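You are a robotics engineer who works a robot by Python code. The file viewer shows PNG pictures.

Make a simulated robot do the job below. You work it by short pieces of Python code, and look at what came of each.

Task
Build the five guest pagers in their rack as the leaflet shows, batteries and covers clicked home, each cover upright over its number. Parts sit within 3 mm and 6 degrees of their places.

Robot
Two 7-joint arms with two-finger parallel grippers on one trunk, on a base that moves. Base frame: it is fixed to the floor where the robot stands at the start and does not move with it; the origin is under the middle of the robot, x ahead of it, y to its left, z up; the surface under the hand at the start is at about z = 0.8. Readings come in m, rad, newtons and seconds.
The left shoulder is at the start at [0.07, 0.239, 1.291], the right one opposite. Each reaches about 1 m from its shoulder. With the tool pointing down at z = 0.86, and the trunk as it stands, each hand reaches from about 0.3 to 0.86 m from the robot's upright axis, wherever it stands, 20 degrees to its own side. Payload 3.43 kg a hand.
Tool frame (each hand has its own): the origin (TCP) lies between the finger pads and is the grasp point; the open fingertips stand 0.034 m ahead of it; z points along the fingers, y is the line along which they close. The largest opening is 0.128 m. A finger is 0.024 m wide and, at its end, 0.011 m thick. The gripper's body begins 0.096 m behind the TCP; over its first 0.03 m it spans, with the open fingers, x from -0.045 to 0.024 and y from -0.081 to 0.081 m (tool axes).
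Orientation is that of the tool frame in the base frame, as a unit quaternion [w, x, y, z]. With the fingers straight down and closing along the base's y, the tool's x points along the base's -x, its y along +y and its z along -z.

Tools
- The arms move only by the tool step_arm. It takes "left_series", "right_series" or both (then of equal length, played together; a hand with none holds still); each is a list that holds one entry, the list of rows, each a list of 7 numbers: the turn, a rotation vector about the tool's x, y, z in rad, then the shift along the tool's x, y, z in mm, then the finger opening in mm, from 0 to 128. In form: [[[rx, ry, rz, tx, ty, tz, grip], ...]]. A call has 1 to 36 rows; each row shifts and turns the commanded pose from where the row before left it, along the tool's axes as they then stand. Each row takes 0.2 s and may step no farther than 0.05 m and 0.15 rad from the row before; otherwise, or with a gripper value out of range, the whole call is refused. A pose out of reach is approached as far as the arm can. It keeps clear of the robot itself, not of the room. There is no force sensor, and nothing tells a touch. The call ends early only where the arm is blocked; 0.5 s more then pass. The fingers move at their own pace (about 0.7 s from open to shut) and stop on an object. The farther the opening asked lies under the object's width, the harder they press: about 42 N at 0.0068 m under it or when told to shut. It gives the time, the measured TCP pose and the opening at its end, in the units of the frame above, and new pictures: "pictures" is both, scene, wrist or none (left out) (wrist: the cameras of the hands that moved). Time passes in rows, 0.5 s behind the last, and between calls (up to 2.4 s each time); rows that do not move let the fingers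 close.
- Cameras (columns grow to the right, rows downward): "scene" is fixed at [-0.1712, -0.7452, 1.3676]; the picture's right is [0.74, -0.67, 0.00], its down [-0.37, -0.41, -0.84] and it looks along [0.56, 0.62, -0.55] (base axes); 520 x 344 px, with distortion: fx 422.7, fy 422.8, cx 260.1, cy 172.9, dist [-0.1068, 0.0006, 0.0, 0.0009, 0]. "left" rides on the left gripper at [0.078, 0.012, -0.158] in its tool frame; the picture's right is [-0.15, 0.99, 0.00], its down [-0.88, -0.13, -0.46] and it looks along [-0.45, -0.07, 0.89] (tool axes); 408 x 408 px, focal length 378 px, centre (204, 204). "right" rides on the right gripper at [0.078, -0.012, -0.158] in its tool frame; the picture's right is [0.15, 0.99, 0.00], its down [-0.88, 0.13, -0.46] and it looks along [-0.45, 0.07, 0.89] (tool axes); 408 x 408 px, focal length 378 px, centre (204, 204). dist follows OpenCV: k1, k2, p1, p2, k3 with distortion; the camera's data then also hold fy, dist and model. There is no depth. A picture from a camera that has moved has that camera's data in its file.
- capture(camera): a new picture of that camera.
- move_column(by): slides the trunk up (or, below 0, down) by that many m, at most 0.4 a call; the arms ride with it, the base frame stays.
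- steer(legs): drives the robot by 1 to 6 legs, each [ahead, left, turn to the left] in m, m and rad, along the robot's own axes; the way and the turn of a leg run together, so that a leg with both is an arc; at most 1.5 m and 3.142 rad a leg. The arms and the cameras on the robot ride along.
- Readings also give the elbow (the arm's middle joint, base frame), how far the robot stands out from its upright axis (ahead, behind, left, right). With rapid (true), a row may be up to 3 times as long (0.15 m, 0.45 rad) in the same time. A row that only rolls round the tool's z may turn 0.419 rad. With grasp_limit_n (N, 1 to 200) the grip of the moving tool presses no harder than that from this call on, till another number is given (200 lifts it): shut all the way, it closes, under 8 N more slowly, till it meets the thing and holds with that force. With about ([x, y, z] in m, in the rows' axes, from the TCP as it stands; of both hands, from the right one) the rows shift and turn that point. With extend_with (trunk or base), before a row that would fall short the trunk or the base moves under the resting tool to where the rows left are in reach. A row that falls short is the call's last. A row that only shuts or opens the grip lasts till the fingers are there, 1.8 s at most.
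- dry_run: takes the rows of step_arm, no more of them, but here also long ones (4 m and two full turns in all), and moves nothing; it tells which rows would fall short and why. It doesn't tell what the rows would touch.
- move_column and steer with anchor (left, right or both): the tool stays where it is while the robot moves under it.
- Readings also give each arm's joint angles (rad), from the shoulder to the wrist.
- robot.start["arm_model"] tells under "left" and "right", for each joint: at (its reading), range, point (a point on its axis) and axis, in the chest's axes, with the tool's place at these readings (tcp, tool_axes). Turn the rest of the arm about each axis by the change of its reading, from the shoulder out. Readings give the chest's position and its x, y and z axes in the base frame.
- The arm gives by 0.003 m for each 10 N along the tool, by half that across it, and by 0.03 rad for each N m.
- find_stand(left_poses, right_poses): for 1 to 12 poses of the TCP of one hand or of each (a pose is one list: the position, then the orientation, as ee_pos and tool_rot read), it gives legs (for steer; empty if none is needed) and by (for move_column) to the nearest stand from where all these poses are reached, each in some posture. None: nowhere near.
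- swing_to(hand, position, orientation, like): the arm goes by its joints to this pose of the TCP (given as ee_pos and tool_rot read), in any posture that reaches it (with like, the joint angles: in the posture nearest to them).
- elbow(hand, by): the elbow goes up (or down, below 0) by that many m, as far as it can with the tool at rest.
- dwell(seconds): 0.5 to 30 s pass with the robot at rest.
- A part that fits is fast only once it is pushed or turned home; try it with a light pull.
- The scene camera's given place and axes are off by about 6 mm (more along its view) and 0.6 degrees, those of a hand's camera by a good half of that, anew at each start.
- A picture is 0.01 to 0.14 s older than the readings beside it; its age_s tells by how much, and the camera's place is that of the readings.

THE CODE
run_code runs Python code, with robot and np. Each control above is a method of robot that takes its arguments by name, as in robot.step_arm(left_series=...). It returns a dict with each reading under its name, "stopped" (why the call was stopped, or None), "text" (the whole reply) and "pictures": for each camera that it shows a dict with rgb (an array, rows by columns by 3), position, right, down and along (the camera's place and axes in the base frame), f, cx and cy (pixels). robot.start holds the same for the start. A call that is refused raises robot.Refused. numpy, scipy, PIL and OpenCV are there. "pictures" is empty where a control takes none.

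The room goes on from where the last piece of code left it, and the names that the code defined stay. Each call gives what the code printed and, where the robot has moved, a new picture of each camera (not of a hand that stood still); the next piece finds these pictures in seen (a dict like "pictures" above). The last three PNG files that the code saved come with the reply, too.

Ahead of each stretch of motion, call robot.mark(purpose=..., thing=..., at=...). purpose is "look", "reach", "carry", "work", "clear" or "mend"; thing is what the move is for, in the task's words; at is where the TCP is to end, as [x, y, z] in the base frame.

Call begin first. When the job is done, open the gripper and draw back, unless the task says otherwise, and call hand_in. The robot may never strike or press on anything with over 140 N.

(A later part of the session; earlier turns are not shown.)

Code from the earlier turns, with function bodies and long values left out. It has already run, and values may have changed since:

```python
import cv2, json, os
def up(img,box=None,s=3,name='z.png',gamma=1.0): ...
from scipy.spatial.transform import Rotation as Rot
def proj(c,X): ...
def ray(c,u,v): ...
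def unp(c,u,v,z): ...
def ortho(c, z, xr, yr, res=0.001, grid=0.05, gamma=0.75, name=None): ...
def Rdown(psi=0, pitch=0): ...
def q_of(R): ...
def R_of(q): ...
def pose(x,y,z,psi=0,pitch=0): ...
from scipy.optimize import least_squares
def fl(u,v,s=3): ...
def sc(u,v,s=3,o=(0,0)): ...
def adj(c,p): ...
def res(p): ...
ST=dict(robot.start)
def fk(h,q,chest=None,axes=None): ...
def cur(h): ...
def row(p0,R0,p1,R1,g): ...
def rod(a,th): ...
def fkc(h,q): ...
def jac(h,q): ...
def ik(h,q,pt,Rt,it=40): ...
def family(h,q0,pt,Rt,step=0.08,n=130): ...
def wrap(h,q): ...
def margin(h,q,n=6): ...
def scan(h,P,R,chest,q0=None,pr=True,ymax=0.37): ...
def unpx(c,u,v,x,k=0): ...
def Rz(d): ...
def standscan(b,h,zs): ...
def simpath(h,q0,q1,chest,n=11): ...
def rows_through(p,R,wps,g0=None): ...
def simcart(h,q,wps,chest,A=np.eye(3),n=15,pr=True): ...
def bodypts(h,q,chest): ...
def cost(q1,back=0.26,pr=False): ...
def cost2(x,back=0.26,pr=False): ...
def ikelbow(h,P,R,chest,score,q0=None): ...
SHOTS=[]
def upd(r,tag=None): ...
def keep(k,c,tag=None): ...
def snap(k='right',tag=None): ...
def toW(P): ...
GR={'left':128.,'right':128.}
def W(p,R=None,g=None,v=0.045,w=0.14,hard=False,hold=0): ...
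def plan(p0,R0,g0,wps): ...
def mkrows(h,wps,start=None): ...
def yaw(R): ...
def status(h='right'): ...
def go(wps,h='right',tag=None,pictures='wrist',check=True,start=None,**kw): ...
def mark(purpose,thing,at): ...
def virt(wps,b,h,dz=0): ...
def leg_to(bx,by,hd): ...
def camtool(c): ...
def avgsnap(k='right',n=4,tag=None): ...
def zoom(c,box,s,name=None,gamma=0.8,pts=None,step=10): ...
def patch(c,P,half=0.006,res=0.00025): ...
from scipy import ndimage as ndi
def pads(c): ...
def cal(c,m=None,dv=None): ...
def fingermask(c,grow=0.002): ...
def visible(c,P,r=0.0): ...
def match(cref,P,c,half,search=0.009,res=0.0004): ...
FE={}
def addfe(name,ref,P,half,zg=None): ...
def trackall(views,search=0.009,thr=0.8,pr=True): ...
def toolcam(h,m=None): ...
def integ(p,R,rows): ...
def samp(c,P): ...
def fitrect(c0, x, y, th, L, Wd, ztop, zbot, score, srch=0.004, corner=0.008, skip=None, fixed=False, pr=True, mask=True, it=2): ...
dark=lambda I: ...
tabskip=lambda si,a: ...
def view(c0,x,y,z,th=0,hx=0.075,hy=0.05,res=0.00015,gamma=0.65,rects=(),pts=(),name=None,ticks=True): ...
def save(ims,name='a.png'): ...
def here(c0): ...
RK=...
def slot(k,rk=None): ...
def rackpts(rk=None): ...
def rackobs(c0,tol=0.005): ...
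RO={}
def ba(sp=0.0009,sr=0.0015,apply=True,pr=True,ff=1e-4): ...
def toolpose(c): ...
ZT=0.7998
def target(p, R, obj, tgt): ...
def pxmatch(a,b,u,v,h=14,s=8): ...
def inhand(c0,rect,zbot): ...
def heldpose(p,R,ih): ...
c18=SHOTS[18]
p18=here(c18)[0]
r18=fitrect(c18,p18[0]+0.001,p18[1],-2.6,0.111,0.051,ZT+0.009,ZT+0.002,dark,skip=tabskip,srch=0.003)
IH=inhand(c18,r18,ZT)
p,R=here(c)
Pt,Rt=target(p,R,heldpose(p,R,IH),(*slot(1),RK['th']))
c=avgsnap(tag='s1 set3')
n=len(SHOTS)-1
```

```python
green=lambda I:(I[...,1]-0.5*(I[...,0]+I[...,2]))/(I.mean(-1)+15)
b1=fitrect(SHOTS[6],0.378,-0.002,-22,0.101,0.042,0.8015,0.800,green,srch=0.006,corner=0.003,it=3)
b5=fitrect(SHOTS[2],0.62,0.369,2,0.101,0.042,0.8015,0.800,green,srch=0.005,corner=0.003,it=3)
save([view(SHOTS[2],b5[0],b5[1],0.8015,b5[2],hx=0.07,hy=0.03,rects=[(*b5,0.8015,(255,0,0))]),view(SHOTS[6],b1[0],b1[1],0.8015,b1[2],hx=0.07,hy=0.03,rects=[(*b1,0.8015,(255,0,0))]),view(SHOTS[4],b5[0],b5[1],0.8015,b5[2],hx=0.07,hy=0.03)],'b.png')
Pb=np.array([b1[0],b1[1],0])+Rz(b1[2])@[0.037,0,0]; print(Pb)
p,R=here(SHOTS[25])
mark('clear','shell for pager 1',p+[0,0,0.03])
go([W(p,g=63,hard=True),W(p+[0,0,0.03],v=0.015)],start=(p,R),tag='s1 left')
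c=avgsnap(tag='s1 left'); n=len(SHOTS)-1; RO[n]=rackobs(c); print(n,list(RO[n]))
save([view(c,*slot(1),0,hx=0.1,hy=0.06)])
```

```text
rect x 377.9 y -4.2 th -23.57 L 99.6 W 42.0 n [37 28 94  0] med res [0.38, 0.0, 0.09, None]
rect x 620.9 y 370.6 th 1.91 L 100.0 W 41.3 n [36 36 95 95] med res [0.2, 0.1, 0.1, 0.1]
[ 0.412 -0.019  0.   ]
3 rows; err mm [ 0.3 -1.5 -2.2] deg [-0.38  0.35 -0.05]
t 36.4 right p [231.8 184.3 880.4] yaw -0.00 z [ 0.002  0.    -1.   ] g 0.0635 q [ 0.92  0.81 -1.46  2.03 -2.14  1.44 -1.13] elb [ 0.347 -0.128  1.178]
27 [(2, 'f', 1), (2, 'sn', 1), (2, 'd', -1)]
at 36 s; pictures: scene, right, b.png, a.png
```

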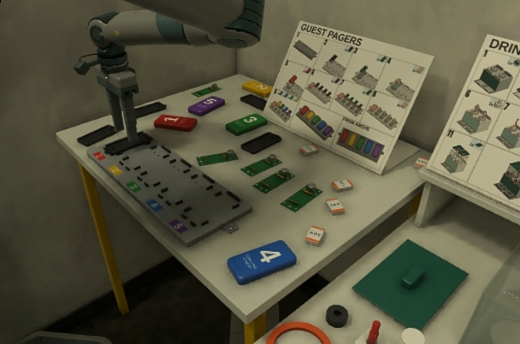

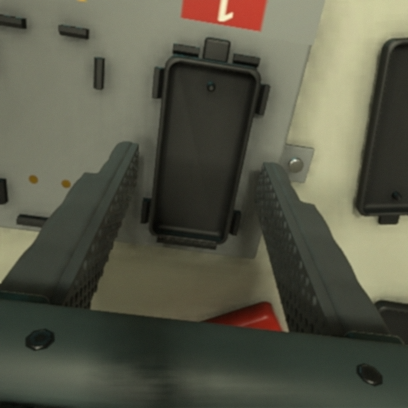

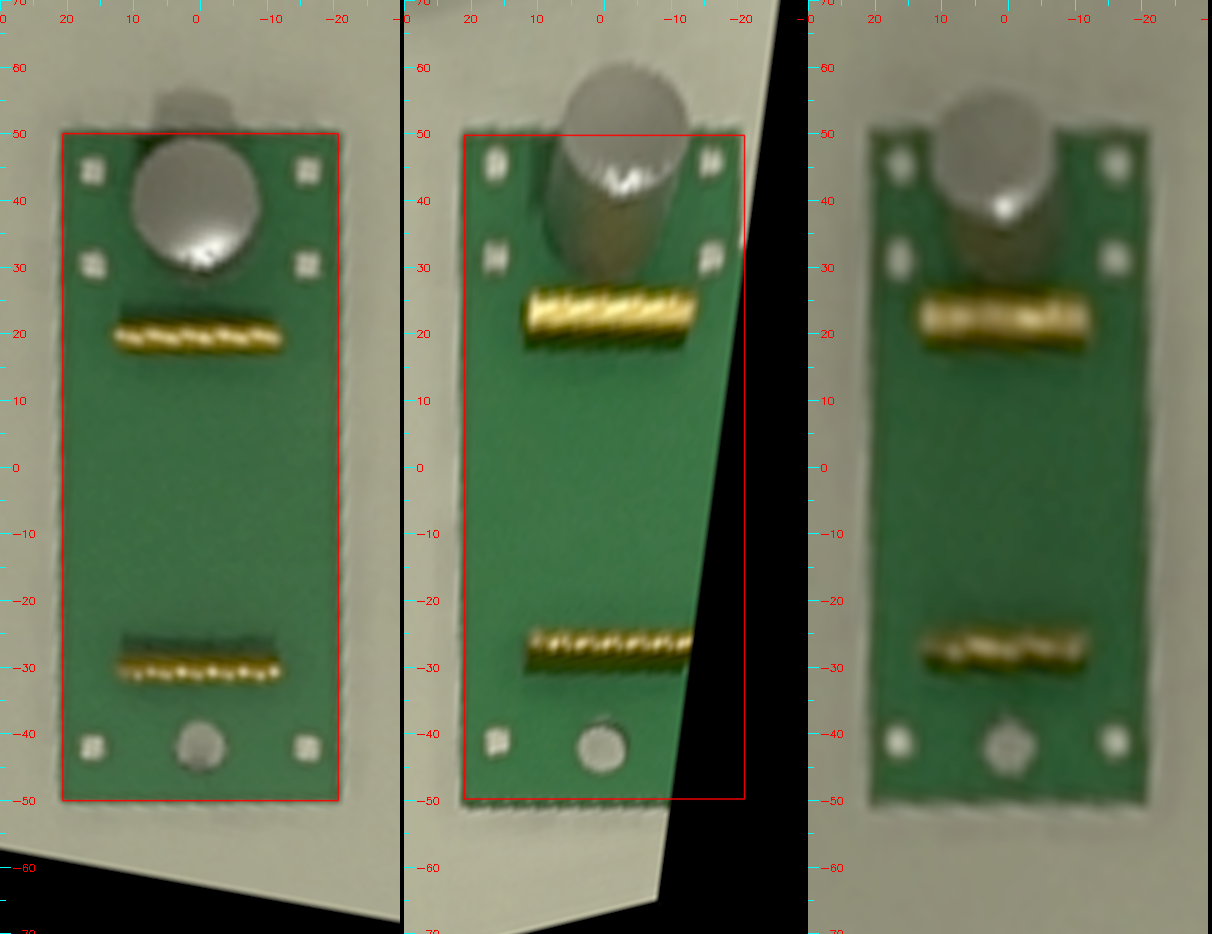

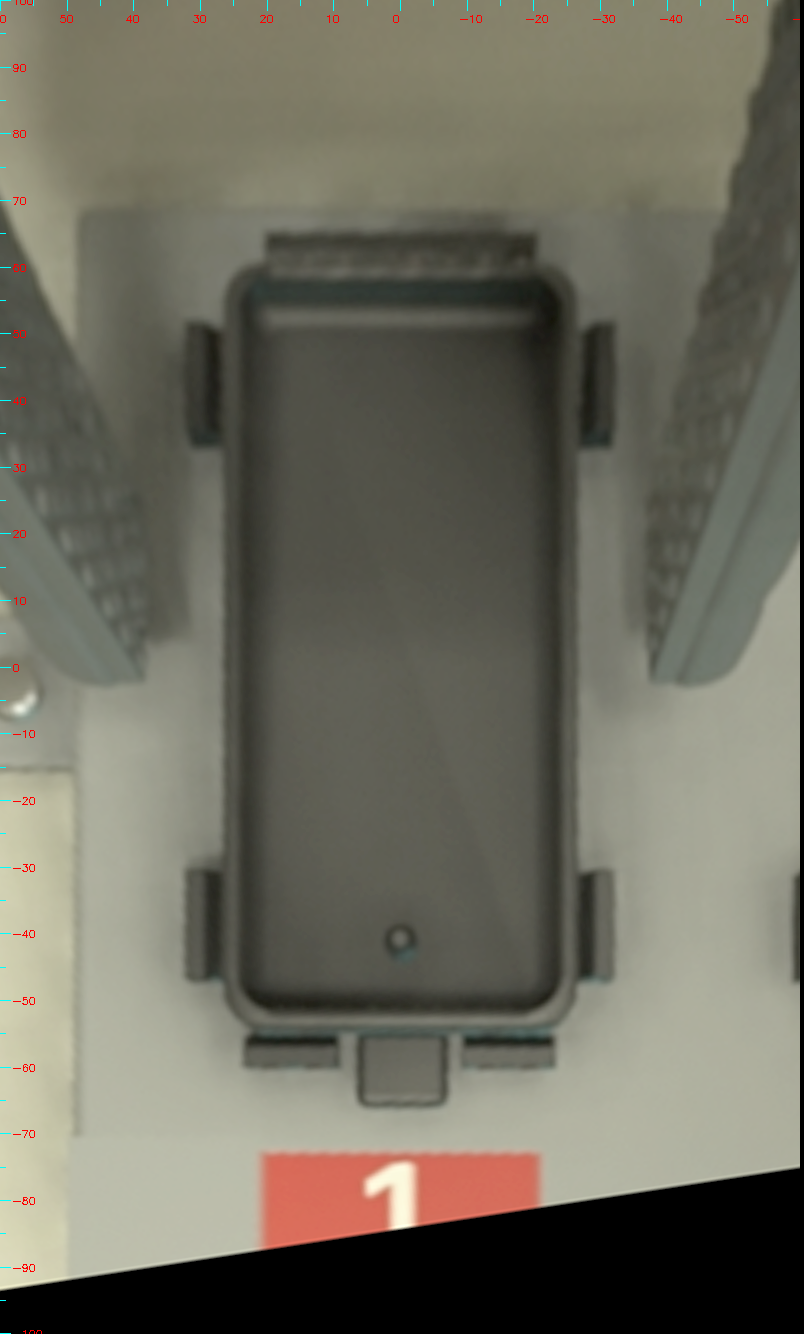

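```python
mark('reach','board for pager 1',(*Pb[:2],0.84))
go([W((0.33,0.07,0.89),Rdown(-13),48),W((*Pb[:2],0.872),Rdown(b1[2]),38,v=0.035)],tag='b1 hover')
c=avgsnap(tag='b1 hover'); n=len(SHOTS)-1; print(n)
b=fitrect(c,*b1[:3],0.100,0.0415,0.8015,0.800,green,srch=0.004,corner=0.003,it=3)
save([view(c,b[0],b[1],0.8015,b[2],hx=0.07,hy=0.04,rects=[(*b,0.8015,(255,0,0))])])
```

```text
8 rows; err mm [-2.1  0.1  0.8] deg [0.25 0.07 0.25]
t 38.8 right p [409.7 -18.9 872.8] yaw -23.32 z [-0.001  0.004 -1.   ] g 0.0378 q [ 0.8   1.28 -1.36  1.83 -1.94  1.12 -1.34] elb [ 0.331 -0.308  1.266]
29
rect x 377.6 y -3.3 th -23.49 L 100.0 W 41.4 n [36  0 95 77] med res [0.1, None, 0.1, 0.1]
at 39 s; pictures: scene, right, a.png
```

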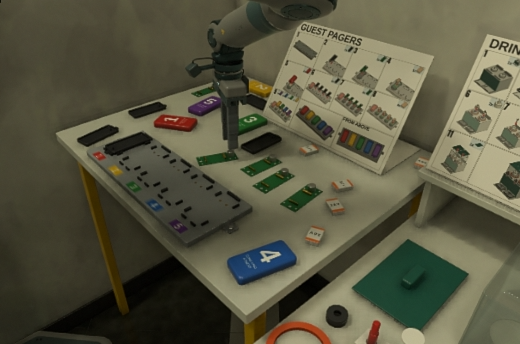

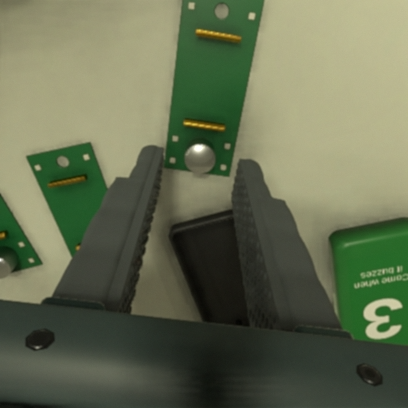

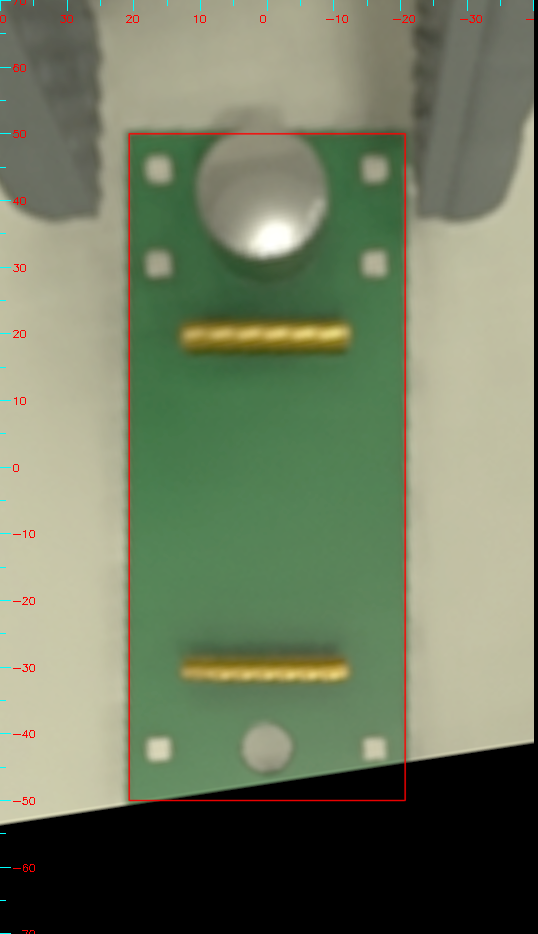

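```python
ZB=0.8015
Pg=np.array([b[0],b[1],ZB+0.0045+0.034])+Rz(b[2])@[0.035,0,0]
mark('reach','board for pager 1',Pg)
go([W(Pg+[0,0,0.014],Rdown(b[2]),32,v=0.02,hard=True),W(Pg,g=26,v=0.007,hard=True,hold=2),W(Pg,g=0,hard=True)],start=here(c),tag='b1 grip')
c=avgsnap(tag='b1 grip'); n=len(SHOTS)-1; print(n,here(c)[0]*1000)
b2=fitrect(c,*b[:3],0.100,0.0415,ZB,ZB-0.0015,green,srch=0.003,corner=0.003,it=3)
save([view(c,b2[0],b2[1],ZB,b2[2],hx=0.07,hy=0.04,rects=[(*b2,ZB,(255,0,0))])])
```

```text
6 rows; err mm [ 0.1  1.4 -3.4] deg [-0.29  0.29 -0.05]
t 41.1 right p [409.8 -15.8 836.6] yaw -23.54 z [-0.005 -0.005 -1.   ] g 0.0167 q [ 0.79  1.23 -1.41  1.76 -1.96  1.07 -1.34] elb [ 0.328 -0.292  1.249]
31 [410.207 -15.794 837.019]
rect x 377.2 y -1.4 th -23.81 L 100.0 W 41.5 n [13  0 69 64] med res [0.99, None, 0.09, 0.11]
at 41 s; pictures: scene, right, a.png
```

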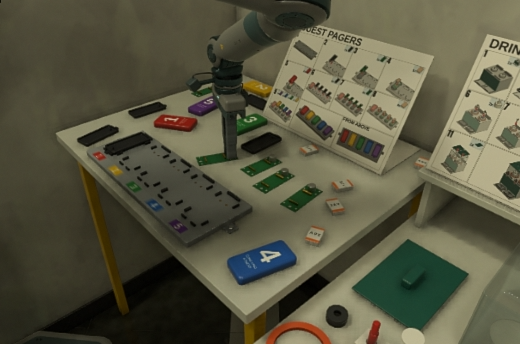

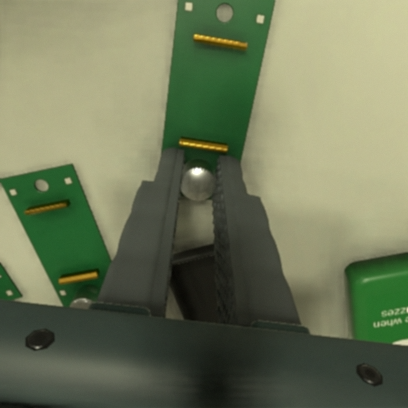

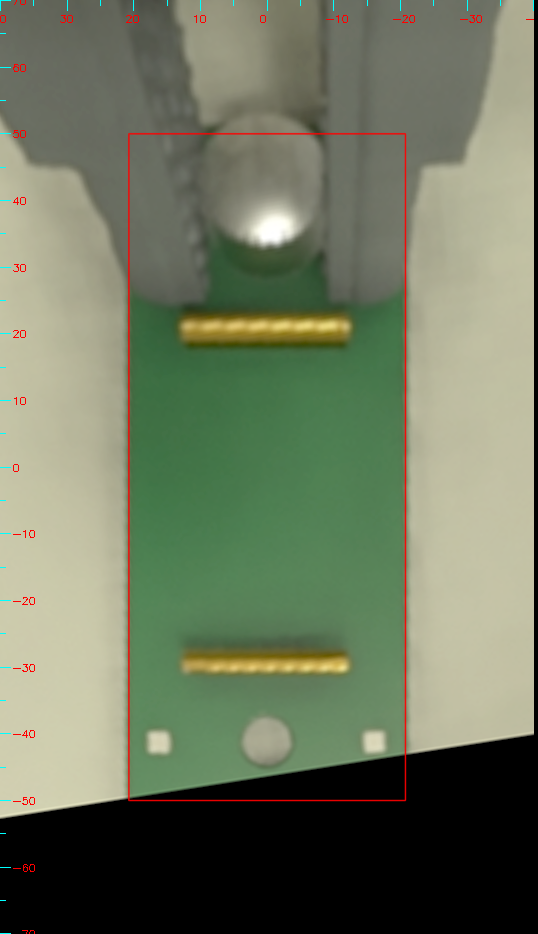

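```python
c=avgsnap(tag='b1 grip'); n=len(SHOTS)-1; print(n,ST['t'],c['tp']*1000,here(c)[0]*1000,c['age_s'],pxmatch(SHOTS[31],c,45,195))
for i in (11,12,19,20,26,27,28,29,30,31): 
    toolpose(SHOTS[i]); print(i,SHOTS[i]['tp']*1000,SHOTS[i]['pc']*1000,SHOTS[i]['age_s'])
print(pxmatch(SHOTS[28],SHOTS[29],220,30),pxmatch(SHOTS[11],SHOTS[12],65,120),pxmatch(SHOTS[19],SHOTS[20],60,30))
def blob(c0,P,r=0.004,score=lambda I:I[...,0]+I[...,2],z=None):
    I,X,Y=patch(cal(c0),P,r,0.0001); S=score(I); ok=I.sum(-1)>0
    lo=np.percentile(S[ok],15); hi=np.percentile(S[ok],97); lab,k=ndi.label((S>(lo+hi)/2)&ok); j=lab[S.shape[0]//2,S.shape[1]//2]
    if j==0: j=np.bincount(lab.ravel())[1:].argmax()+1
    m=lab==j; return np.array([X[m].mean(),Y[m].mean(),P[2]]),m.sum()*1e-2
for i in(29,31):
    bb=b if i==29 else b2
    out=[]
    for lp in[(-0.042,0.0162),(-0.042,-0.0162),(-0.042,0)]+([(0.0305,0.0162),(0.0305,-0.0162),(0.0446,0.0162),(0.0446,-0.0162)] if i==29 else []):
        Q,a=blob(SHOTS[i],np.array([bb[0],bb[1],ZB])+Rz(bb[2])@[*lp,0],0.0055 if lp[1]==0 else 0.0038); out.append(((Rz(-bb[2])@(Q-[bb[0],bb[1],ZB]))[:2]*1000).round(2).tolist()+[round(a,1)])
    print(i,out)
```

```text
32 41.1 [409.8 -15.8 836.6] [410.207 -15.794 837.019] 0.04 [-0.   -0.01  1.  ]
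11 [565.3 168.8 907.3] [565.153 169.15  907.883] 0.042
12 [565.3 168.8 907.3] [565.153 169.15  907.883] 0.042
19 [233.2 188.4 871.6] [234.94  190.263 872.138] 0.023
20 [233.2 188.4 871.6] [234.94  190.263 872.138] 0.023
26 [231.8 184.3 880.4] [231.812 187.413 880.364] 0.016
27 [231.8 184.3 880.4] [231.812 187.413 880.364] 0.016
28 [409.7 -18.9 872.8] [410.985 -17.228 872.553] 0.028
29 [409.7 -18.9 872.8] [410.985 -17.228 872.553] 0.028
30 [409.8 -15.8 836.6] [410.964 -15.784 837.798] 0.04
31 [409.8 -15.8 836.6] [410.964 -15.784 837.798] 0.04
[ 0.   -0.01  1.  ] [0.01 0.01 1.  ] [0.   0.01 1.  ]
29 [[-42.35, 16.23, np.float64(10.0)], [-42.28, -16.14, np.float64(9.3)], [-42.0, 0.09, np.float64(37.6)], [30.43, 16.33, np.float64(11.7)], [30.48, -16.15, np.float64(11.2)], [44.66, 16.26, np.float64(12.0)], [44.63, -16.13, np.float64(11.7)]]
31 [[-41.29, 16.23, np.float64(9.7)], [-41.25, -16.06, np.float64(9.0)], [-40.9, 0.09, np.float64(36.2)]]
at 41 s; pictures: none, as the robot has not moved
```

```python
def fitboard(c0,x,y,th,z,pr=True,zfree=False):
    # edges for the heading, hole and the two near pads for the place
    r=fitrect(c0,x,y,th,0.100,0.0415,z,z-0.0015,green,srch=0.003,corner=0.003,it=2,pr=False,skip=lambda si,a:si<2)
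    C=np.array([r[0],r[1],z]); A=Rz(r[2]); off=[]
    for _ in range(2):
        Q=[blob(c0,C+A@[-0.0423,sy*0.0162,0],0.0038)[0] for sy in(1,-1)]
        sp=np.linalg.norm(Q[0]-Q[1]); d=A.T@((Q[0]+Q[1])/2-C)+[0.0423,0,0]; C=C+A@[d[0],0,0]
    if pr: print('board x %.1f y %.1f th %.2f W %.2f padspace %.2f paddy %.2f'%(C[0]*1e3,C[1]*1e3,r[2],r[4]*1e3,sp*1e3,d[1]*1e3))
    return np.array([C[0],C[1],r[2],0.1,0.0415]),sp
fitboard(SHOTS[29],*b[:3],ZB)
c=SHOTS[31]; bb,sp=fitboard(c,*b2[:3],ZB-0.0005); IH=inhand(c,bb,ZB-0.0005-0.0016); print(IH)
ZR=0.8140; ZF=ZR+0.002
p,R=here(c); S1=slot(1)
Pt,Rt=target(p,R,heldpose(p,R,IH),(S1[0],S1[1],ZF,RK['th'])); print(Pt*1000,yaw(Rt)); Rt=Rdown(yaw(Rt))
mark('carry','board for pager 1',Pt)
go([W(p+[0,0,0.04],v=0.022),W(Pt+[0.01,-0.02,0.035],Rt),W(Pt+[0,0,0.014],v=0.016,hold=1)],start=(p,R),tag='b1 over')
c=avgsnap(tag='b1 over'); n=len(SHOTS)-1; RO[n]=rackobs(c); print(n,list(RO[n]))
print([pxmatch(SHOTS[31],c,*a) for a in[(259,19,7,4),(220,42,12,4),(203,146,12,4)]])
save([view(c,S1[0],S1[1],0.823,0,hx=0.075,hy=0.05,res=0.00013)])
```

```text
Traceback (most recent call last):
  File "code43", line 11, in <module>
    fitboard(SHOTS[29],*b[:3],ZB)
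    ~~~~~~~~^^^^^^^^^^^^^^^^^^^^^
  File "code43", line 4, in fitboard
    r=fitrect(c0,x,y,th,0.100,0.0415,z,z-0.0015,green,srch=0.003,corner=0.003,it=2,pr=False,skip=lambda si,a:si<2)
  File "code27", line 35, in fitrect
    E=np.array(E); si=E[:,0].astype(int)
                      ~^^^^^
IndexError: too many indices for array: array is 1-dimensional, but 2 were indexed
at 41 s; pictures: none, as the robot has not moved
```

```python
def fitrect(c0,x,y,th,L,Wd,ztop,zbot,score,srch=0.004,corner=0.008,skip=None,fixed=False,pr=True,mask=True,it=2):
    c=cal(c0); fm=fingermask(c0,0.001) if mask else np.zeros((408,408),bool); par=np.array([x,y,np.radians(th),L,Wd])
    for k in range(it):
        ex=np.array([np.cos(par[2]),np.sin(par[2]),0]); ey=np.array([-ex[1],ex[0],0]); C=np.r_[par[:2],0]; E=[]
        for si,(n,t,hn,ht) in enumerate([(ex,ey,par[3]/2,par[4]/2),(-ex,ey,par[3]/2,par[4]/2),(ey,ex,par[4]/2,par[3]/2),(-ey,ex,par[4]/2,par[3]/2)]):
            z=zbot if (c['position']-(C+n*hn))@n>0 else ztop
            ts=np.arange(-ht+corner,ht-corner+1e-6,0.001)
            if skip: ts=np.array([a for a in ts if not skip(si,a)])
            if not len(ts): continue
            ds=np.arange(-srch,srch,0.0001)
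            P=C+[0,0,z]+ts[:,None,None]*t+(hn+ds)[None,:,None]*n
            I,uv=samp(c,P); S=ndi.gaussian_filter(score(I),(0.7,3)); G=-np.gradient(S,axis=1)
            for a in range(len(ts)):
                j=G[a].argmax(); q=uv[a].round().astype(int)
                if q.min()<1 or q.max()>406 or j<2 or j>len(ds)-3: continue
                if fm[q[max(0,j-8):j+9,1],q[max(0,j-8):j+9,0]].any(): continue
                E.append((si,P[a,j,0],P[a,j,1]))
        E=np.array(E); si=E[:,0].astype(int)
        def res(p):
            d=E[:,1:]-p[:2]; u=d@[np.cos(p[2]),np.sin(p[2])]; v=d@[-np.sin(p[2]),np.cos(p[2])]
            w=30 if fixed else 0.3
            return np.r_[np.choose(si,[u-p[3]/2,-u-p[3]/2,v-p[4]/2,-v-p[4]/2])*1000,(p[3]-L)*1000*w,(p[4]-Wd)*1000*w,(p[0]-x)*30,(p[1]-y)*30]
        s=least_squares(res,par,loss='cauchy',f_scale=0.3 if k else 1,x_scale=0.001); par=s.x; srch=min(srch,0.002)
    out=np.array([par[0],par[1],np.degrees(par[2]),par[3],par[4]])
    global FITQ
    FITQ=[round(float(np.median(np.abs(s.fun[:-4][si==k]))),2) if (si==k).any() else None for k in range(4)]
    if pr: print('rect x %.1f y %.1f th %.2f L %.1f W %.1f'%(out[0]*1e3,out[1]*1e3,out[2],out[3]*1e3,out[4]*1e3),'n',np.bincount(si,minlength=4),'med res',FITQ)
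    return out
fitboard(SHOTS[29],*b[:3],ZB)
c=SHOTS[31]; bb,sp=fitboard(c,*b2[:3],ZB-0.0005); IH=inhand(c,bb,ZB-0.0005-0.0016); print(IH['o']*1000,IH['dth'])
assert abs(IH['o'][0]-0.035)<0.003 and abs(IH['dth'])<1
ZR=0.8140; ZF=ZR+0.002
p,R=here(c); S1=slot(1)
Pt,Rt=target(p,R,heldpose(p,R,IH),(S1[0],S1[1],ZF,RK['th'])); print(Pt*1000,yaw(Rt)); Rt=Rdown(yaw(Rt))
mark('carry','board for pager 1',Pt)
go([W(p+[0,0,0.04],v=0.022),W(Pt+[0.01,-0.02,0.035],Rt),W(Pt+[0,0,0.015],v=0.016,hold=1)],start=(p,R),tag='b1 over')
c=avgsnap(tag='b1 over'); n=len(SHOTS)-1; RO[n]=rackobs(c); print(n,list(RO[n]))
print([pxmatch(SHOTS[31],c,*a) for a in[(259,19,7,4),(220,42,12,4),(203,146,12,4)]])
save([view(c,S1[0],S1[1],0.823,0,hx=0.075,hy=0.05,res=0.00013)])
```

```text
board x 377.6 y -3.3 th -23.50 W 41.39 padspace 32.36 paddy 0.03
board x 378.2 y -1.8 th -23.81 W 41.60 padspace 32.38 paddy 0.09
[34.889  0.191 37.675] -0.2271408125701555
[268.118 186.407 853.619] 0.1083648587849663
11 rows; err mm [ 0.1 -2.1 -0. ] deg [0.11 0.23 0.01]
t 43.7 right p [268.2 184.3 868.6] yaw 0.11 z [-0.004  0.002 -1.   ] g 0.0167 q [ 0.92  0.83 -1.44  1.93 -2.11  1.39 -1.25] elb [ 0.347 -0.137  1.182]
34 [(2, 'd', 1), (2, 'sf', 1), (2, 'd', -1), (2, 'b', 0)]
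[array([ 0.01, -0.04,  1.  ]), array([ 0.25, -0.07,  0.99]), array([-0.44,  0.1 ,  0.99])]
at 44 s; pictures: scene, right, a.png
```

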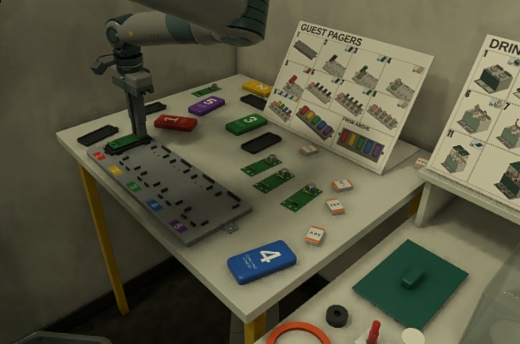

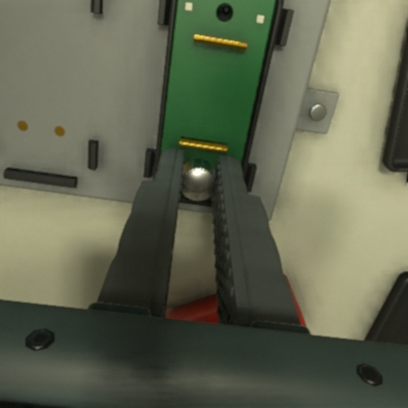

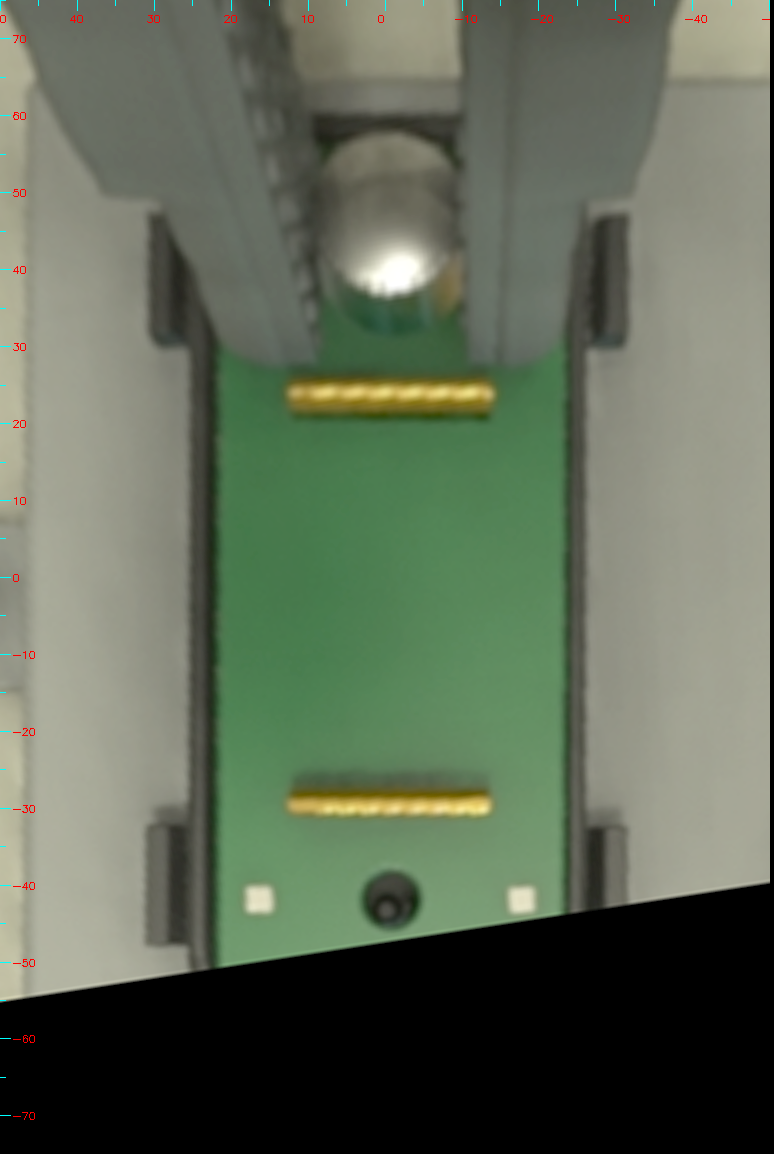

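```python
def board_over(c,k,IH):
    p,R=here(c); hp=heldpose(p,R,IH); S=slot(k)
    bb,sp=fitboard(c,hp[0],hp[1],hp[3],hp[2]+0.0016)
    hole=np.array([bb[0],bb[1],hp[2]+0.0016])+Rz(bb[2])@[-0.042,0,0]
    t=cal(c); hp_=unp(t,*proj(t,hole),ZR+0.0085)
    I,X,Y=patch(t,hp_,0.004,0.0001); g=ndi.gaussian_filter(I.mean(-1),3); rr=np.hypot(X-hp_[0],Y-hp_[1])
    d=g-ndi.gaussian_filter(np.minimum(g,np.percentile(g[rr<0.0028],98)),14); d[rr>0.0026]=-99; i,j=np.unravel_index(d.argmax(),d.shape); pin=np.array([X[i,j],Y[i,j],ZR+0.0085])
    sh=fitrect(c,S[0],S[1],RK['th'],0.111,0.051,ZR+0.008,ZR+0.002,dark,srch=0.002,skip=lambda si,a:si<2 or abs(a)>0.028,pr=True)
    print('hole',hole*1000,'pin',pin*1000,'slot',S*1000)
    return bb,hole,pin,sh
bb,hole,pin,sh=board_over(c,1,IH)
p,R=here(c); A=Rz(sh[2]-bb[2]); Pt=np.r_[(pin+A@(p-hole))[:2],ZF+IH['o'][2]]; Rt=A@R; print((Pt-p)*1000,sh[2]-bb[2])
assert np.abs((Pt-p)[:2]-[-0.001,0.001]).max()<0.0008
mark('carry','board for pager 1',Pt)
go([W(Pt+[0,0,0.009],Rt,v=0.01,hard=True,hold=1),W(Pt,v=0.0045,hard=True)],start=(p,R),tag='b1 set')
c=avgsnap(tag='b1 set'); n=len(SHOTS)-1; RO[n]=rackobs(c); print(n,list(RO[n]))
print([pxmatch(SHOTS[31],c,*a) for a in[(259,19,7,4),(220,42,12,4),(203,146,12,4)]])
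save([view(c,S1[0],S1[1],0.818,0,hx=0.075,hy=0.05,res=0.00013)])
```

```text
board x 233.6 y 185.0 th -0.15 W 44.22 padspace 32.39 paddy -0.06
rect x 233.2 y 186.0 th -0.12 L 111.0 W 51.9 n [ 0  0 55 54] med res [None, None, 0.0, 0.0]
hole [191.601 185.129 832.936] pin [189.86  186.092 822.5  ] slot [233.168 186.306 816.894]
[ -1.741   0.994 -15.223] 0.022917168974115554
4 rows; err mm [-1.6  1.2  2.1] deg [-0.5  -0.3   0.13]
t 44.8 right p [265.3 186.8 855.8] yaw 0.23 z [ 0.002 -0.006 -1.   ] g 0.0167 q [ 0.9   0.81 -1.45  1.91 -2.13  1.38 -1.24] elb [ 0.344 -0.129  1.179]
36 [(2, 'd', 1), (2, 'sf', 1), (2, 'd', -1)]
[array([-0.07, -0.04,  1.  ]), array([ 0.21, -0.08,  0.99]), array([-0.81,  0.03,  0.99])]
at 45 s; pictures: scene, right, a.png
```

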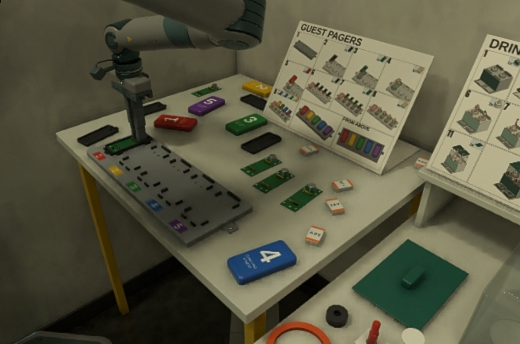

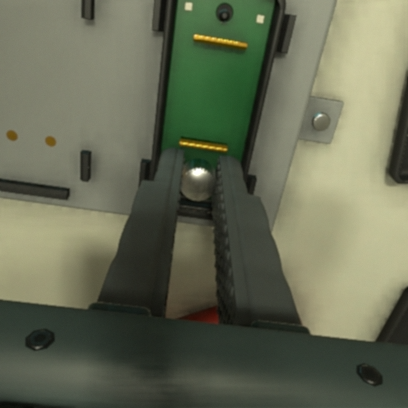

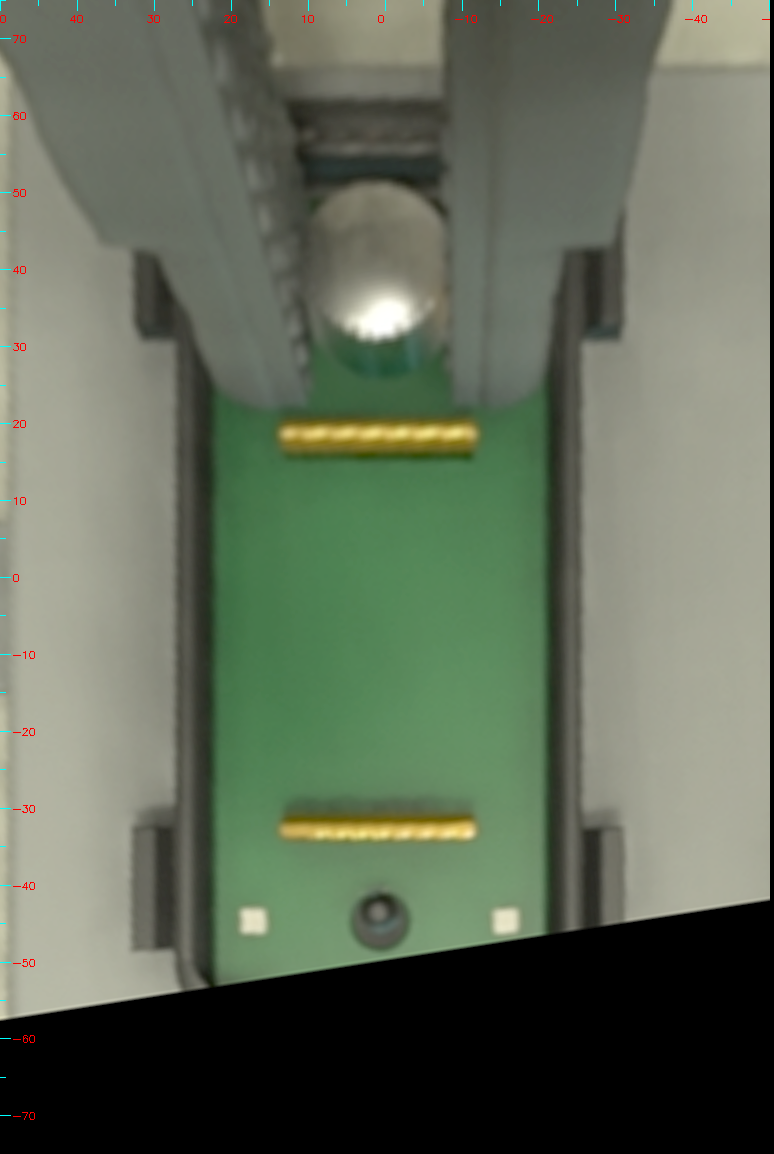

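```python
addfe('lab1',10,(0.1500,0.187,0.814),0.010,'L')
f=FE['lab1']; f['obs'][10]=f['uv']
def labelcorners(c0,k,z):
    # far edge of the colour label: its two corners, from three edge fits
    S=slot(k); sat=lambda I:(I.max(-1)-I.min(-1))/(I.mean(-1)+10)
    r=fitrect(c0,S[0]-0.0832,S[1],RK['th'],0.019,0.042,z,z,sat,srch=0.003,corner=0.002,skip=lambda si,a:si==1 or (si>1 and a<0.0),pr=False)
    return [proj(cal(c0),np.array([r[0],r[1],z])+Rz(r[2])@[r[3]/2,sy*r[4]/2,0]) for sy in(1,-1)],r
del FE['lab1']
for j,sy in enumerate((1,-1)):
    FE['lab1_%d'%j]=dict(ref=10,uv=None,P=np.array([0.16,0.186+sy*0.021,0.814]),half=0.004,zg='L',obs={},alive=False)
for i in(10,20,22,24,25,27):
    uvs,r_=labelcorners(SHOTS[i],1,0.814); print(i,r_[[0,1,3,4]]*1000,FITQ)
    for j in(0,1): FE['lab1_%d'%j]['obs'][i]=uvs[j]
ba()
for i in(25,34,36): print(i,here(SHOTS[i])[0]*1000)
```

```text
10 [149.253 186.685  18.996  41.748] [0.13, None, 0.17, 0.09]
20 [149.978 186.573  19.     41.771] [0.01, None, 0.0, 0.01]
22 [150.002 186.549  19.     41.878] [0.0, None, 0.0, 0.0]
24 [150.106 186.401  19.001  41.827] [0.0, None, 0.01, 0.0]
25 [150.065 186.424  19.     41.908] [0.0, None, 0.0, 0.0]
27 [150.689 186.359  19.004  41.772] [0.0, None, 0.02, 0.0]
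cost 32.3 n 196
right [-1.214  2.718  5.277 -4.665 -2.091 -3.495] sd [0.527 0.418 1.342 1.81  1.816 1.198]
fing [33.258 11.725  0.963  0.005] [1.221 0.093 0.267 0.1  ]
{'L': (817.9, 2.8), 'b': (801.2, 1.5), 'c': (818.3, 1.5), 't': (811.3, 1.9)}
{'x': (233.08, 0.51), 'y': (186.39, 0.35), 'pitch': (90.04, 0.14), 'th': (-107.27, 71.8), 'z': (816.92, 1.43), 'zg': (819.04, 1.45), 'ax': (40.03, 0.09), 'ay': (29.21, 0.08), 'fx': (58.36, 0.13), 'fy': (15.9, 0.1), 'dx': (29.84, 0.13), 'dy': (9.99, 0.05)}
1 right start [ 0.4  0.1 -0.3  0.1 -0.3 -0.1]
2 left start [ 0.8  0.3  0.1  0.2 -0.4 -0.1]
4 left back [ 0.1  0.2 -0.4 -0.1  0.4  0.1]
5 right back [-0.1  0.  -0.3  0.1 -0.4  0.2]
6 left leaf [ 0.1  0.4 -0.1  0.5 -0.3 -0.4]
10 right stand [-0.4 -0.1 -0.2 -0.2  0.4 -0.6]
12 right C hover [-0.7 -1.7 -0.3 -0.5  0.1  0.4]
14 right C grip [ 0.4  0.7  0.4  0.1  0.  -0.2]
16 right C re [ 0.1 -0.1 -0.  -0.  -0.  -0. ]
18 right C grip [-0.2  0.2 -0.1  0.   0.  -0. ]
20 right s1 hover [-0.6 -0.5  0.5 -0.2 -0.1  0.8]
22 right s1 set [-0.3 -0.3  0.9 -0.2 -0.   0.3]
24 right s1 set2 [ 0.   1.  -0.1  0.2  0.   0.3]
25 right s1 set3 [ 0.2 -0.   0.5 -0.   0.  -0.5]
27 right s1 left [-0.7  0.3 -0.1  0.   0.1 -0.1]
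34 right b1 over [ 0.3  0.2 -0.5  0.3  0.2  0.2]
36 right b1 set [ 0.7 -1.   0.2  0.1 -0.1 -0.3]
big {('right', 0.1278, 1, 1): [-0.1, -0.9]}
25 [231.434 185.94  852.904]
34 [268.904 184.772 868.393]
36 [266.283 185.957 856.557]
at 45 s; pictures: none, as the robot has not moved
```

```python
mark('clear','board for pager 1',here(SHOTS[36])[0])
r=upd(robot.step_arm(right_series=[[[0,0,0,0,0,0,21.5]]],pictures='none')); GR['right']=21.5; status()
c=avgsnap(tag='b1 open'); n=len(SHOTS)-1; RO[n]=rackobs(c); print(n,list(RO[n]))
print([pxmatch(SHOTS[36],c,*a) for a in[(259,19,7,4),(220,42,12,4),(203,146,12,4),(50,141,8,4),(85,165,12,4)]])
for i in(36,n):
    bb,sp=fitboard(SHOTS[i],0.2315,0.1868,0,0.819); t=cal(SHOTS[i]); print('z by pad spacing',t['position'][2]-(t['position'][2]-0.819)*0.03238/sp)
save([view(c,S1[0],S1[1],0.818,0,hx=0.075,hy=0.05,res=0.00013)])
```

```text
t 45.6 right p [264.6 186.7 854.9] yaw 0.23 z [ 0.    -0.004 -1.   ] g 0.0191 q [ 0.9   0.81 -1.45  1.91 -2.13  1.38 -1.25] elb [ 0.344 -0.129  1.179]
37 [(2, 'd', 1), (2, 'sf', 1), (2, 'd', -1)]
[array([-1.92,  0.44,  0.98]), array([0.05, 1.  , 1.  ]), array([-2.31,  1.05,  1.  ]), array([-2.18,  1.16,  0.99]), array([-2.06,  1.14,  0.99])]
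board x 231.4 y 185.8 th -0.08 W 44.39 padspace 32.64 paddy 0.10
z by pad spacing 0.820537205447927
board x 230.7 y 185.7 th 0.01 W 44.33 padspace 32.62 paddy 0.18
z by pad spacing 0.8203957385888232
at 46 s; pictures: scene, a.png
```

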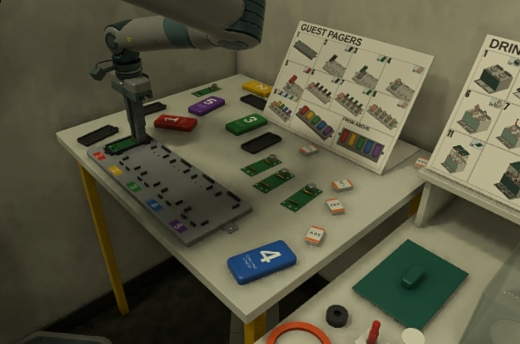

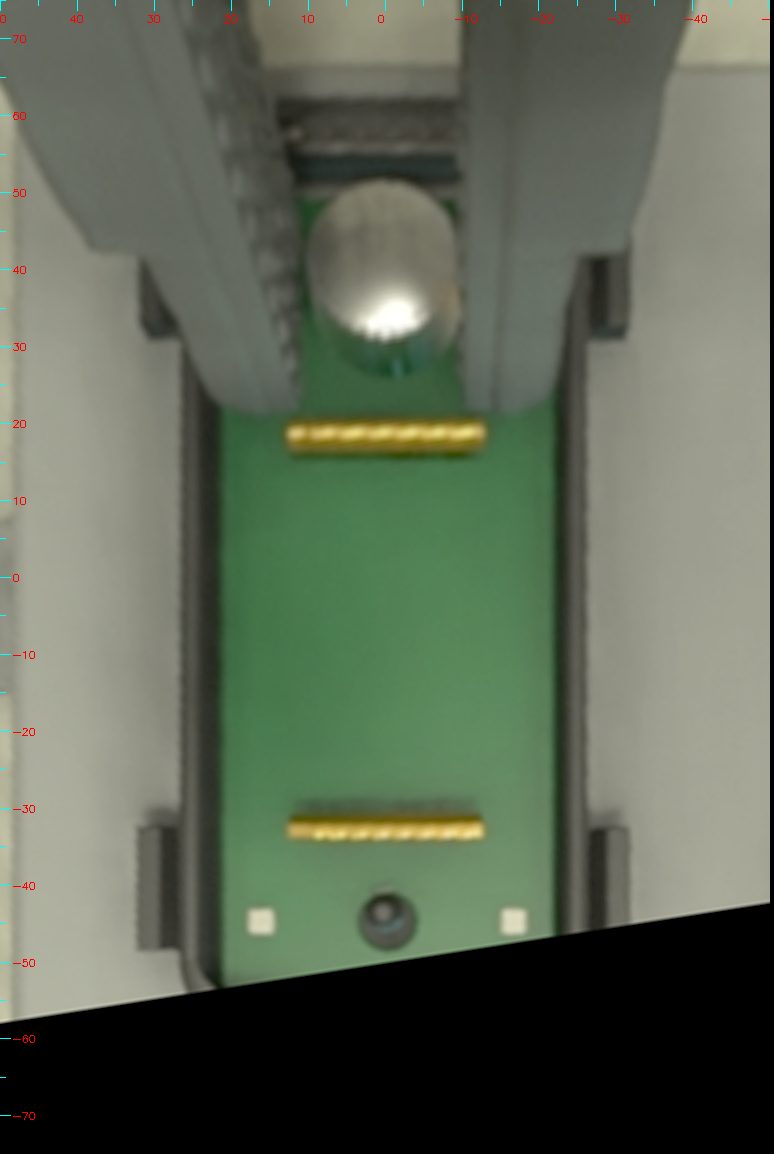

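```python
LOG=[]
def step(rows,tag=None,free=True,pictures='none',**kw):
    r=upd(robot.step_arm(right_series=[rows],pictures=pictures,**kw),tag); GR['right']=rows[-1][6]
    p,R=cur('right'); LOG.append(dict(rows=rows,p=p,R=R,free=free,tag=tag,stopped=r['stopped']))
    extra=[l for l in r['text'].split('\n') if any(w in l for w in('short','block','stop'))]
    if extra: print(extra)
    return r
def go(wps,tag=None,check=True,start=None,free=True,**kw):
    rows,Q,Rs=mkrows('right',wps,start)
    assert len(rows)<=36,len(rows)
    if check:
        t=robot.dry_run(right_series=[rows])['text']
        if 'every row is in reach' not in t: raise RuntimeError(t)
    r=step(rows,tag,free,**kw)
    p,R=cur('right'); print(len(rows),'rows; err mm',((p-Q[-1])*1000).round(1),'deg',np.degrees(Rot.from_matrix(R@Rs[-1].T).as_rotvec()).round(2)); status()
    return r
def cmdfit(pr=False,last=12):
    L=LOG[-last:]; 
    def run(x):
        # x corrects the commanded pose at the end of the log; walk backwards
        p=L[-1]['p']+x[:3]; R=Rot.from_rotvec(x[3:]).as_matrix()@L[-1]['R']; out=[]
        for e in L[::-1]:
            out.append((e,e['p']-p,Rot.from_matrix(e['R']@R.T).as_rotvec()))
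            for r_ in e['rows'][::-1]: R=R@Rot.from_rotvec(r_[:3]).as_matrix().T; p=p-R@np.array(r_[3:6])/1000
        return out
    def res(x): return np.concatenate([np.r_[dp/0.001,dr/0.004]*(1 if e['free'] else 0.05) for e,dp,dr in run(x)])
    x=least_squares(res,np.zeros(6),x_scale=0.001).x
    if pr:
        for e,dp,dr in run(x)[::-1]: print('  ',e['tag'],e['free'],(dp*1000).round(1),(dr*1000).round(1))
    return L[-1]['p']+x[:3],Rot.from_rotvec(x[3:]).as_matrix()@L[-1]['R']
orange=lambda I:np.abs(I[...,0]-I[...,2])
print(FE['t1']['P'],FE['t2']['P'],FE['t3']['P'])
p,R=here(SHOTS[37])
mark('clear','board for pager 1',p+[0,0,0.03])
go([W(p+[0,0,0.008],g=22,v=0.004,hard=True,hold=1),W(p+[0,0,0.03],g=36,v=0.012,hard=True)],start=(p,R),tag='b1 left')
c=avgsnap(tag='b1 left'); n=len(SHOTS)-1; RO[n]=rackobs(c); print(n,list(RO[n]))
bb,sp=fitboard(c,0.2315,0.186,0,0.8204)
save([view(c,S1[0],S1[1],0.8204,0,hx=0.075,hy=0.05,res=0.00013)])
assert abs(sp-0.03238)<0.0004
T1=FE['t1']['P']
mark('reach','battery for pager 1',(T1[0],T1[1],0.84))
go([W((0.52,-0.08,0.89),Rdown(-11),50),W((T1[0]-0.002,T1[1],0.868),Rdown(-13),50,v=0.03)],tag='t1 hover')
c=avgsnap(tag='t1 hover'); print(len(SHOTS)-1)
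save([view(c,T1[0],T1[1],0.8113,-13,hx=0.045,hy=0.04,res=0.0001,gamma=1.0)],'b.png')
```

```text
[ 0.579 -0.135  0.811] [ 0.514 -0.296  0.811] [ 0.438 -0.334  0.811]
5 rows; err mm [ 0.3 -1.8 -2.2] deg [-0.07  0.21 -0.05]
t 47.3 right p [265.6 185.  883.2] yaw 0.11 z [-0.002 -0.004 -1.   ] g 0.0357 q [ 0.93  0.83 -1.43  1.96 -2.09  1.42 -1.23] elb [ 0.348 -0.138  1.186]
38 [(2, 'd', 1), (2, 'sf', 1), (2, 'd', -1), (2, 'b', 0)]
board x 231.7 y 186.2 th 0.72 W 44.43 padspace 32.47 paddy 0.08
12 rows; err mm [ 0.7  0.4 -0.1] deg [ 0.33 -0.15  0.26]
t 50.3 right p [ 577.3 -134.7  867.9] yaw -12.74 z [ 0.003  0.006 -1.   ] g 0.0496 q [ 0.84  1.27 -1.33  1.22 -1.61  1.06 -2.21] elb [ 0.329 -0.299  1.268]
39
at 50 s; pictures: scene, right, a.png, b.png
```

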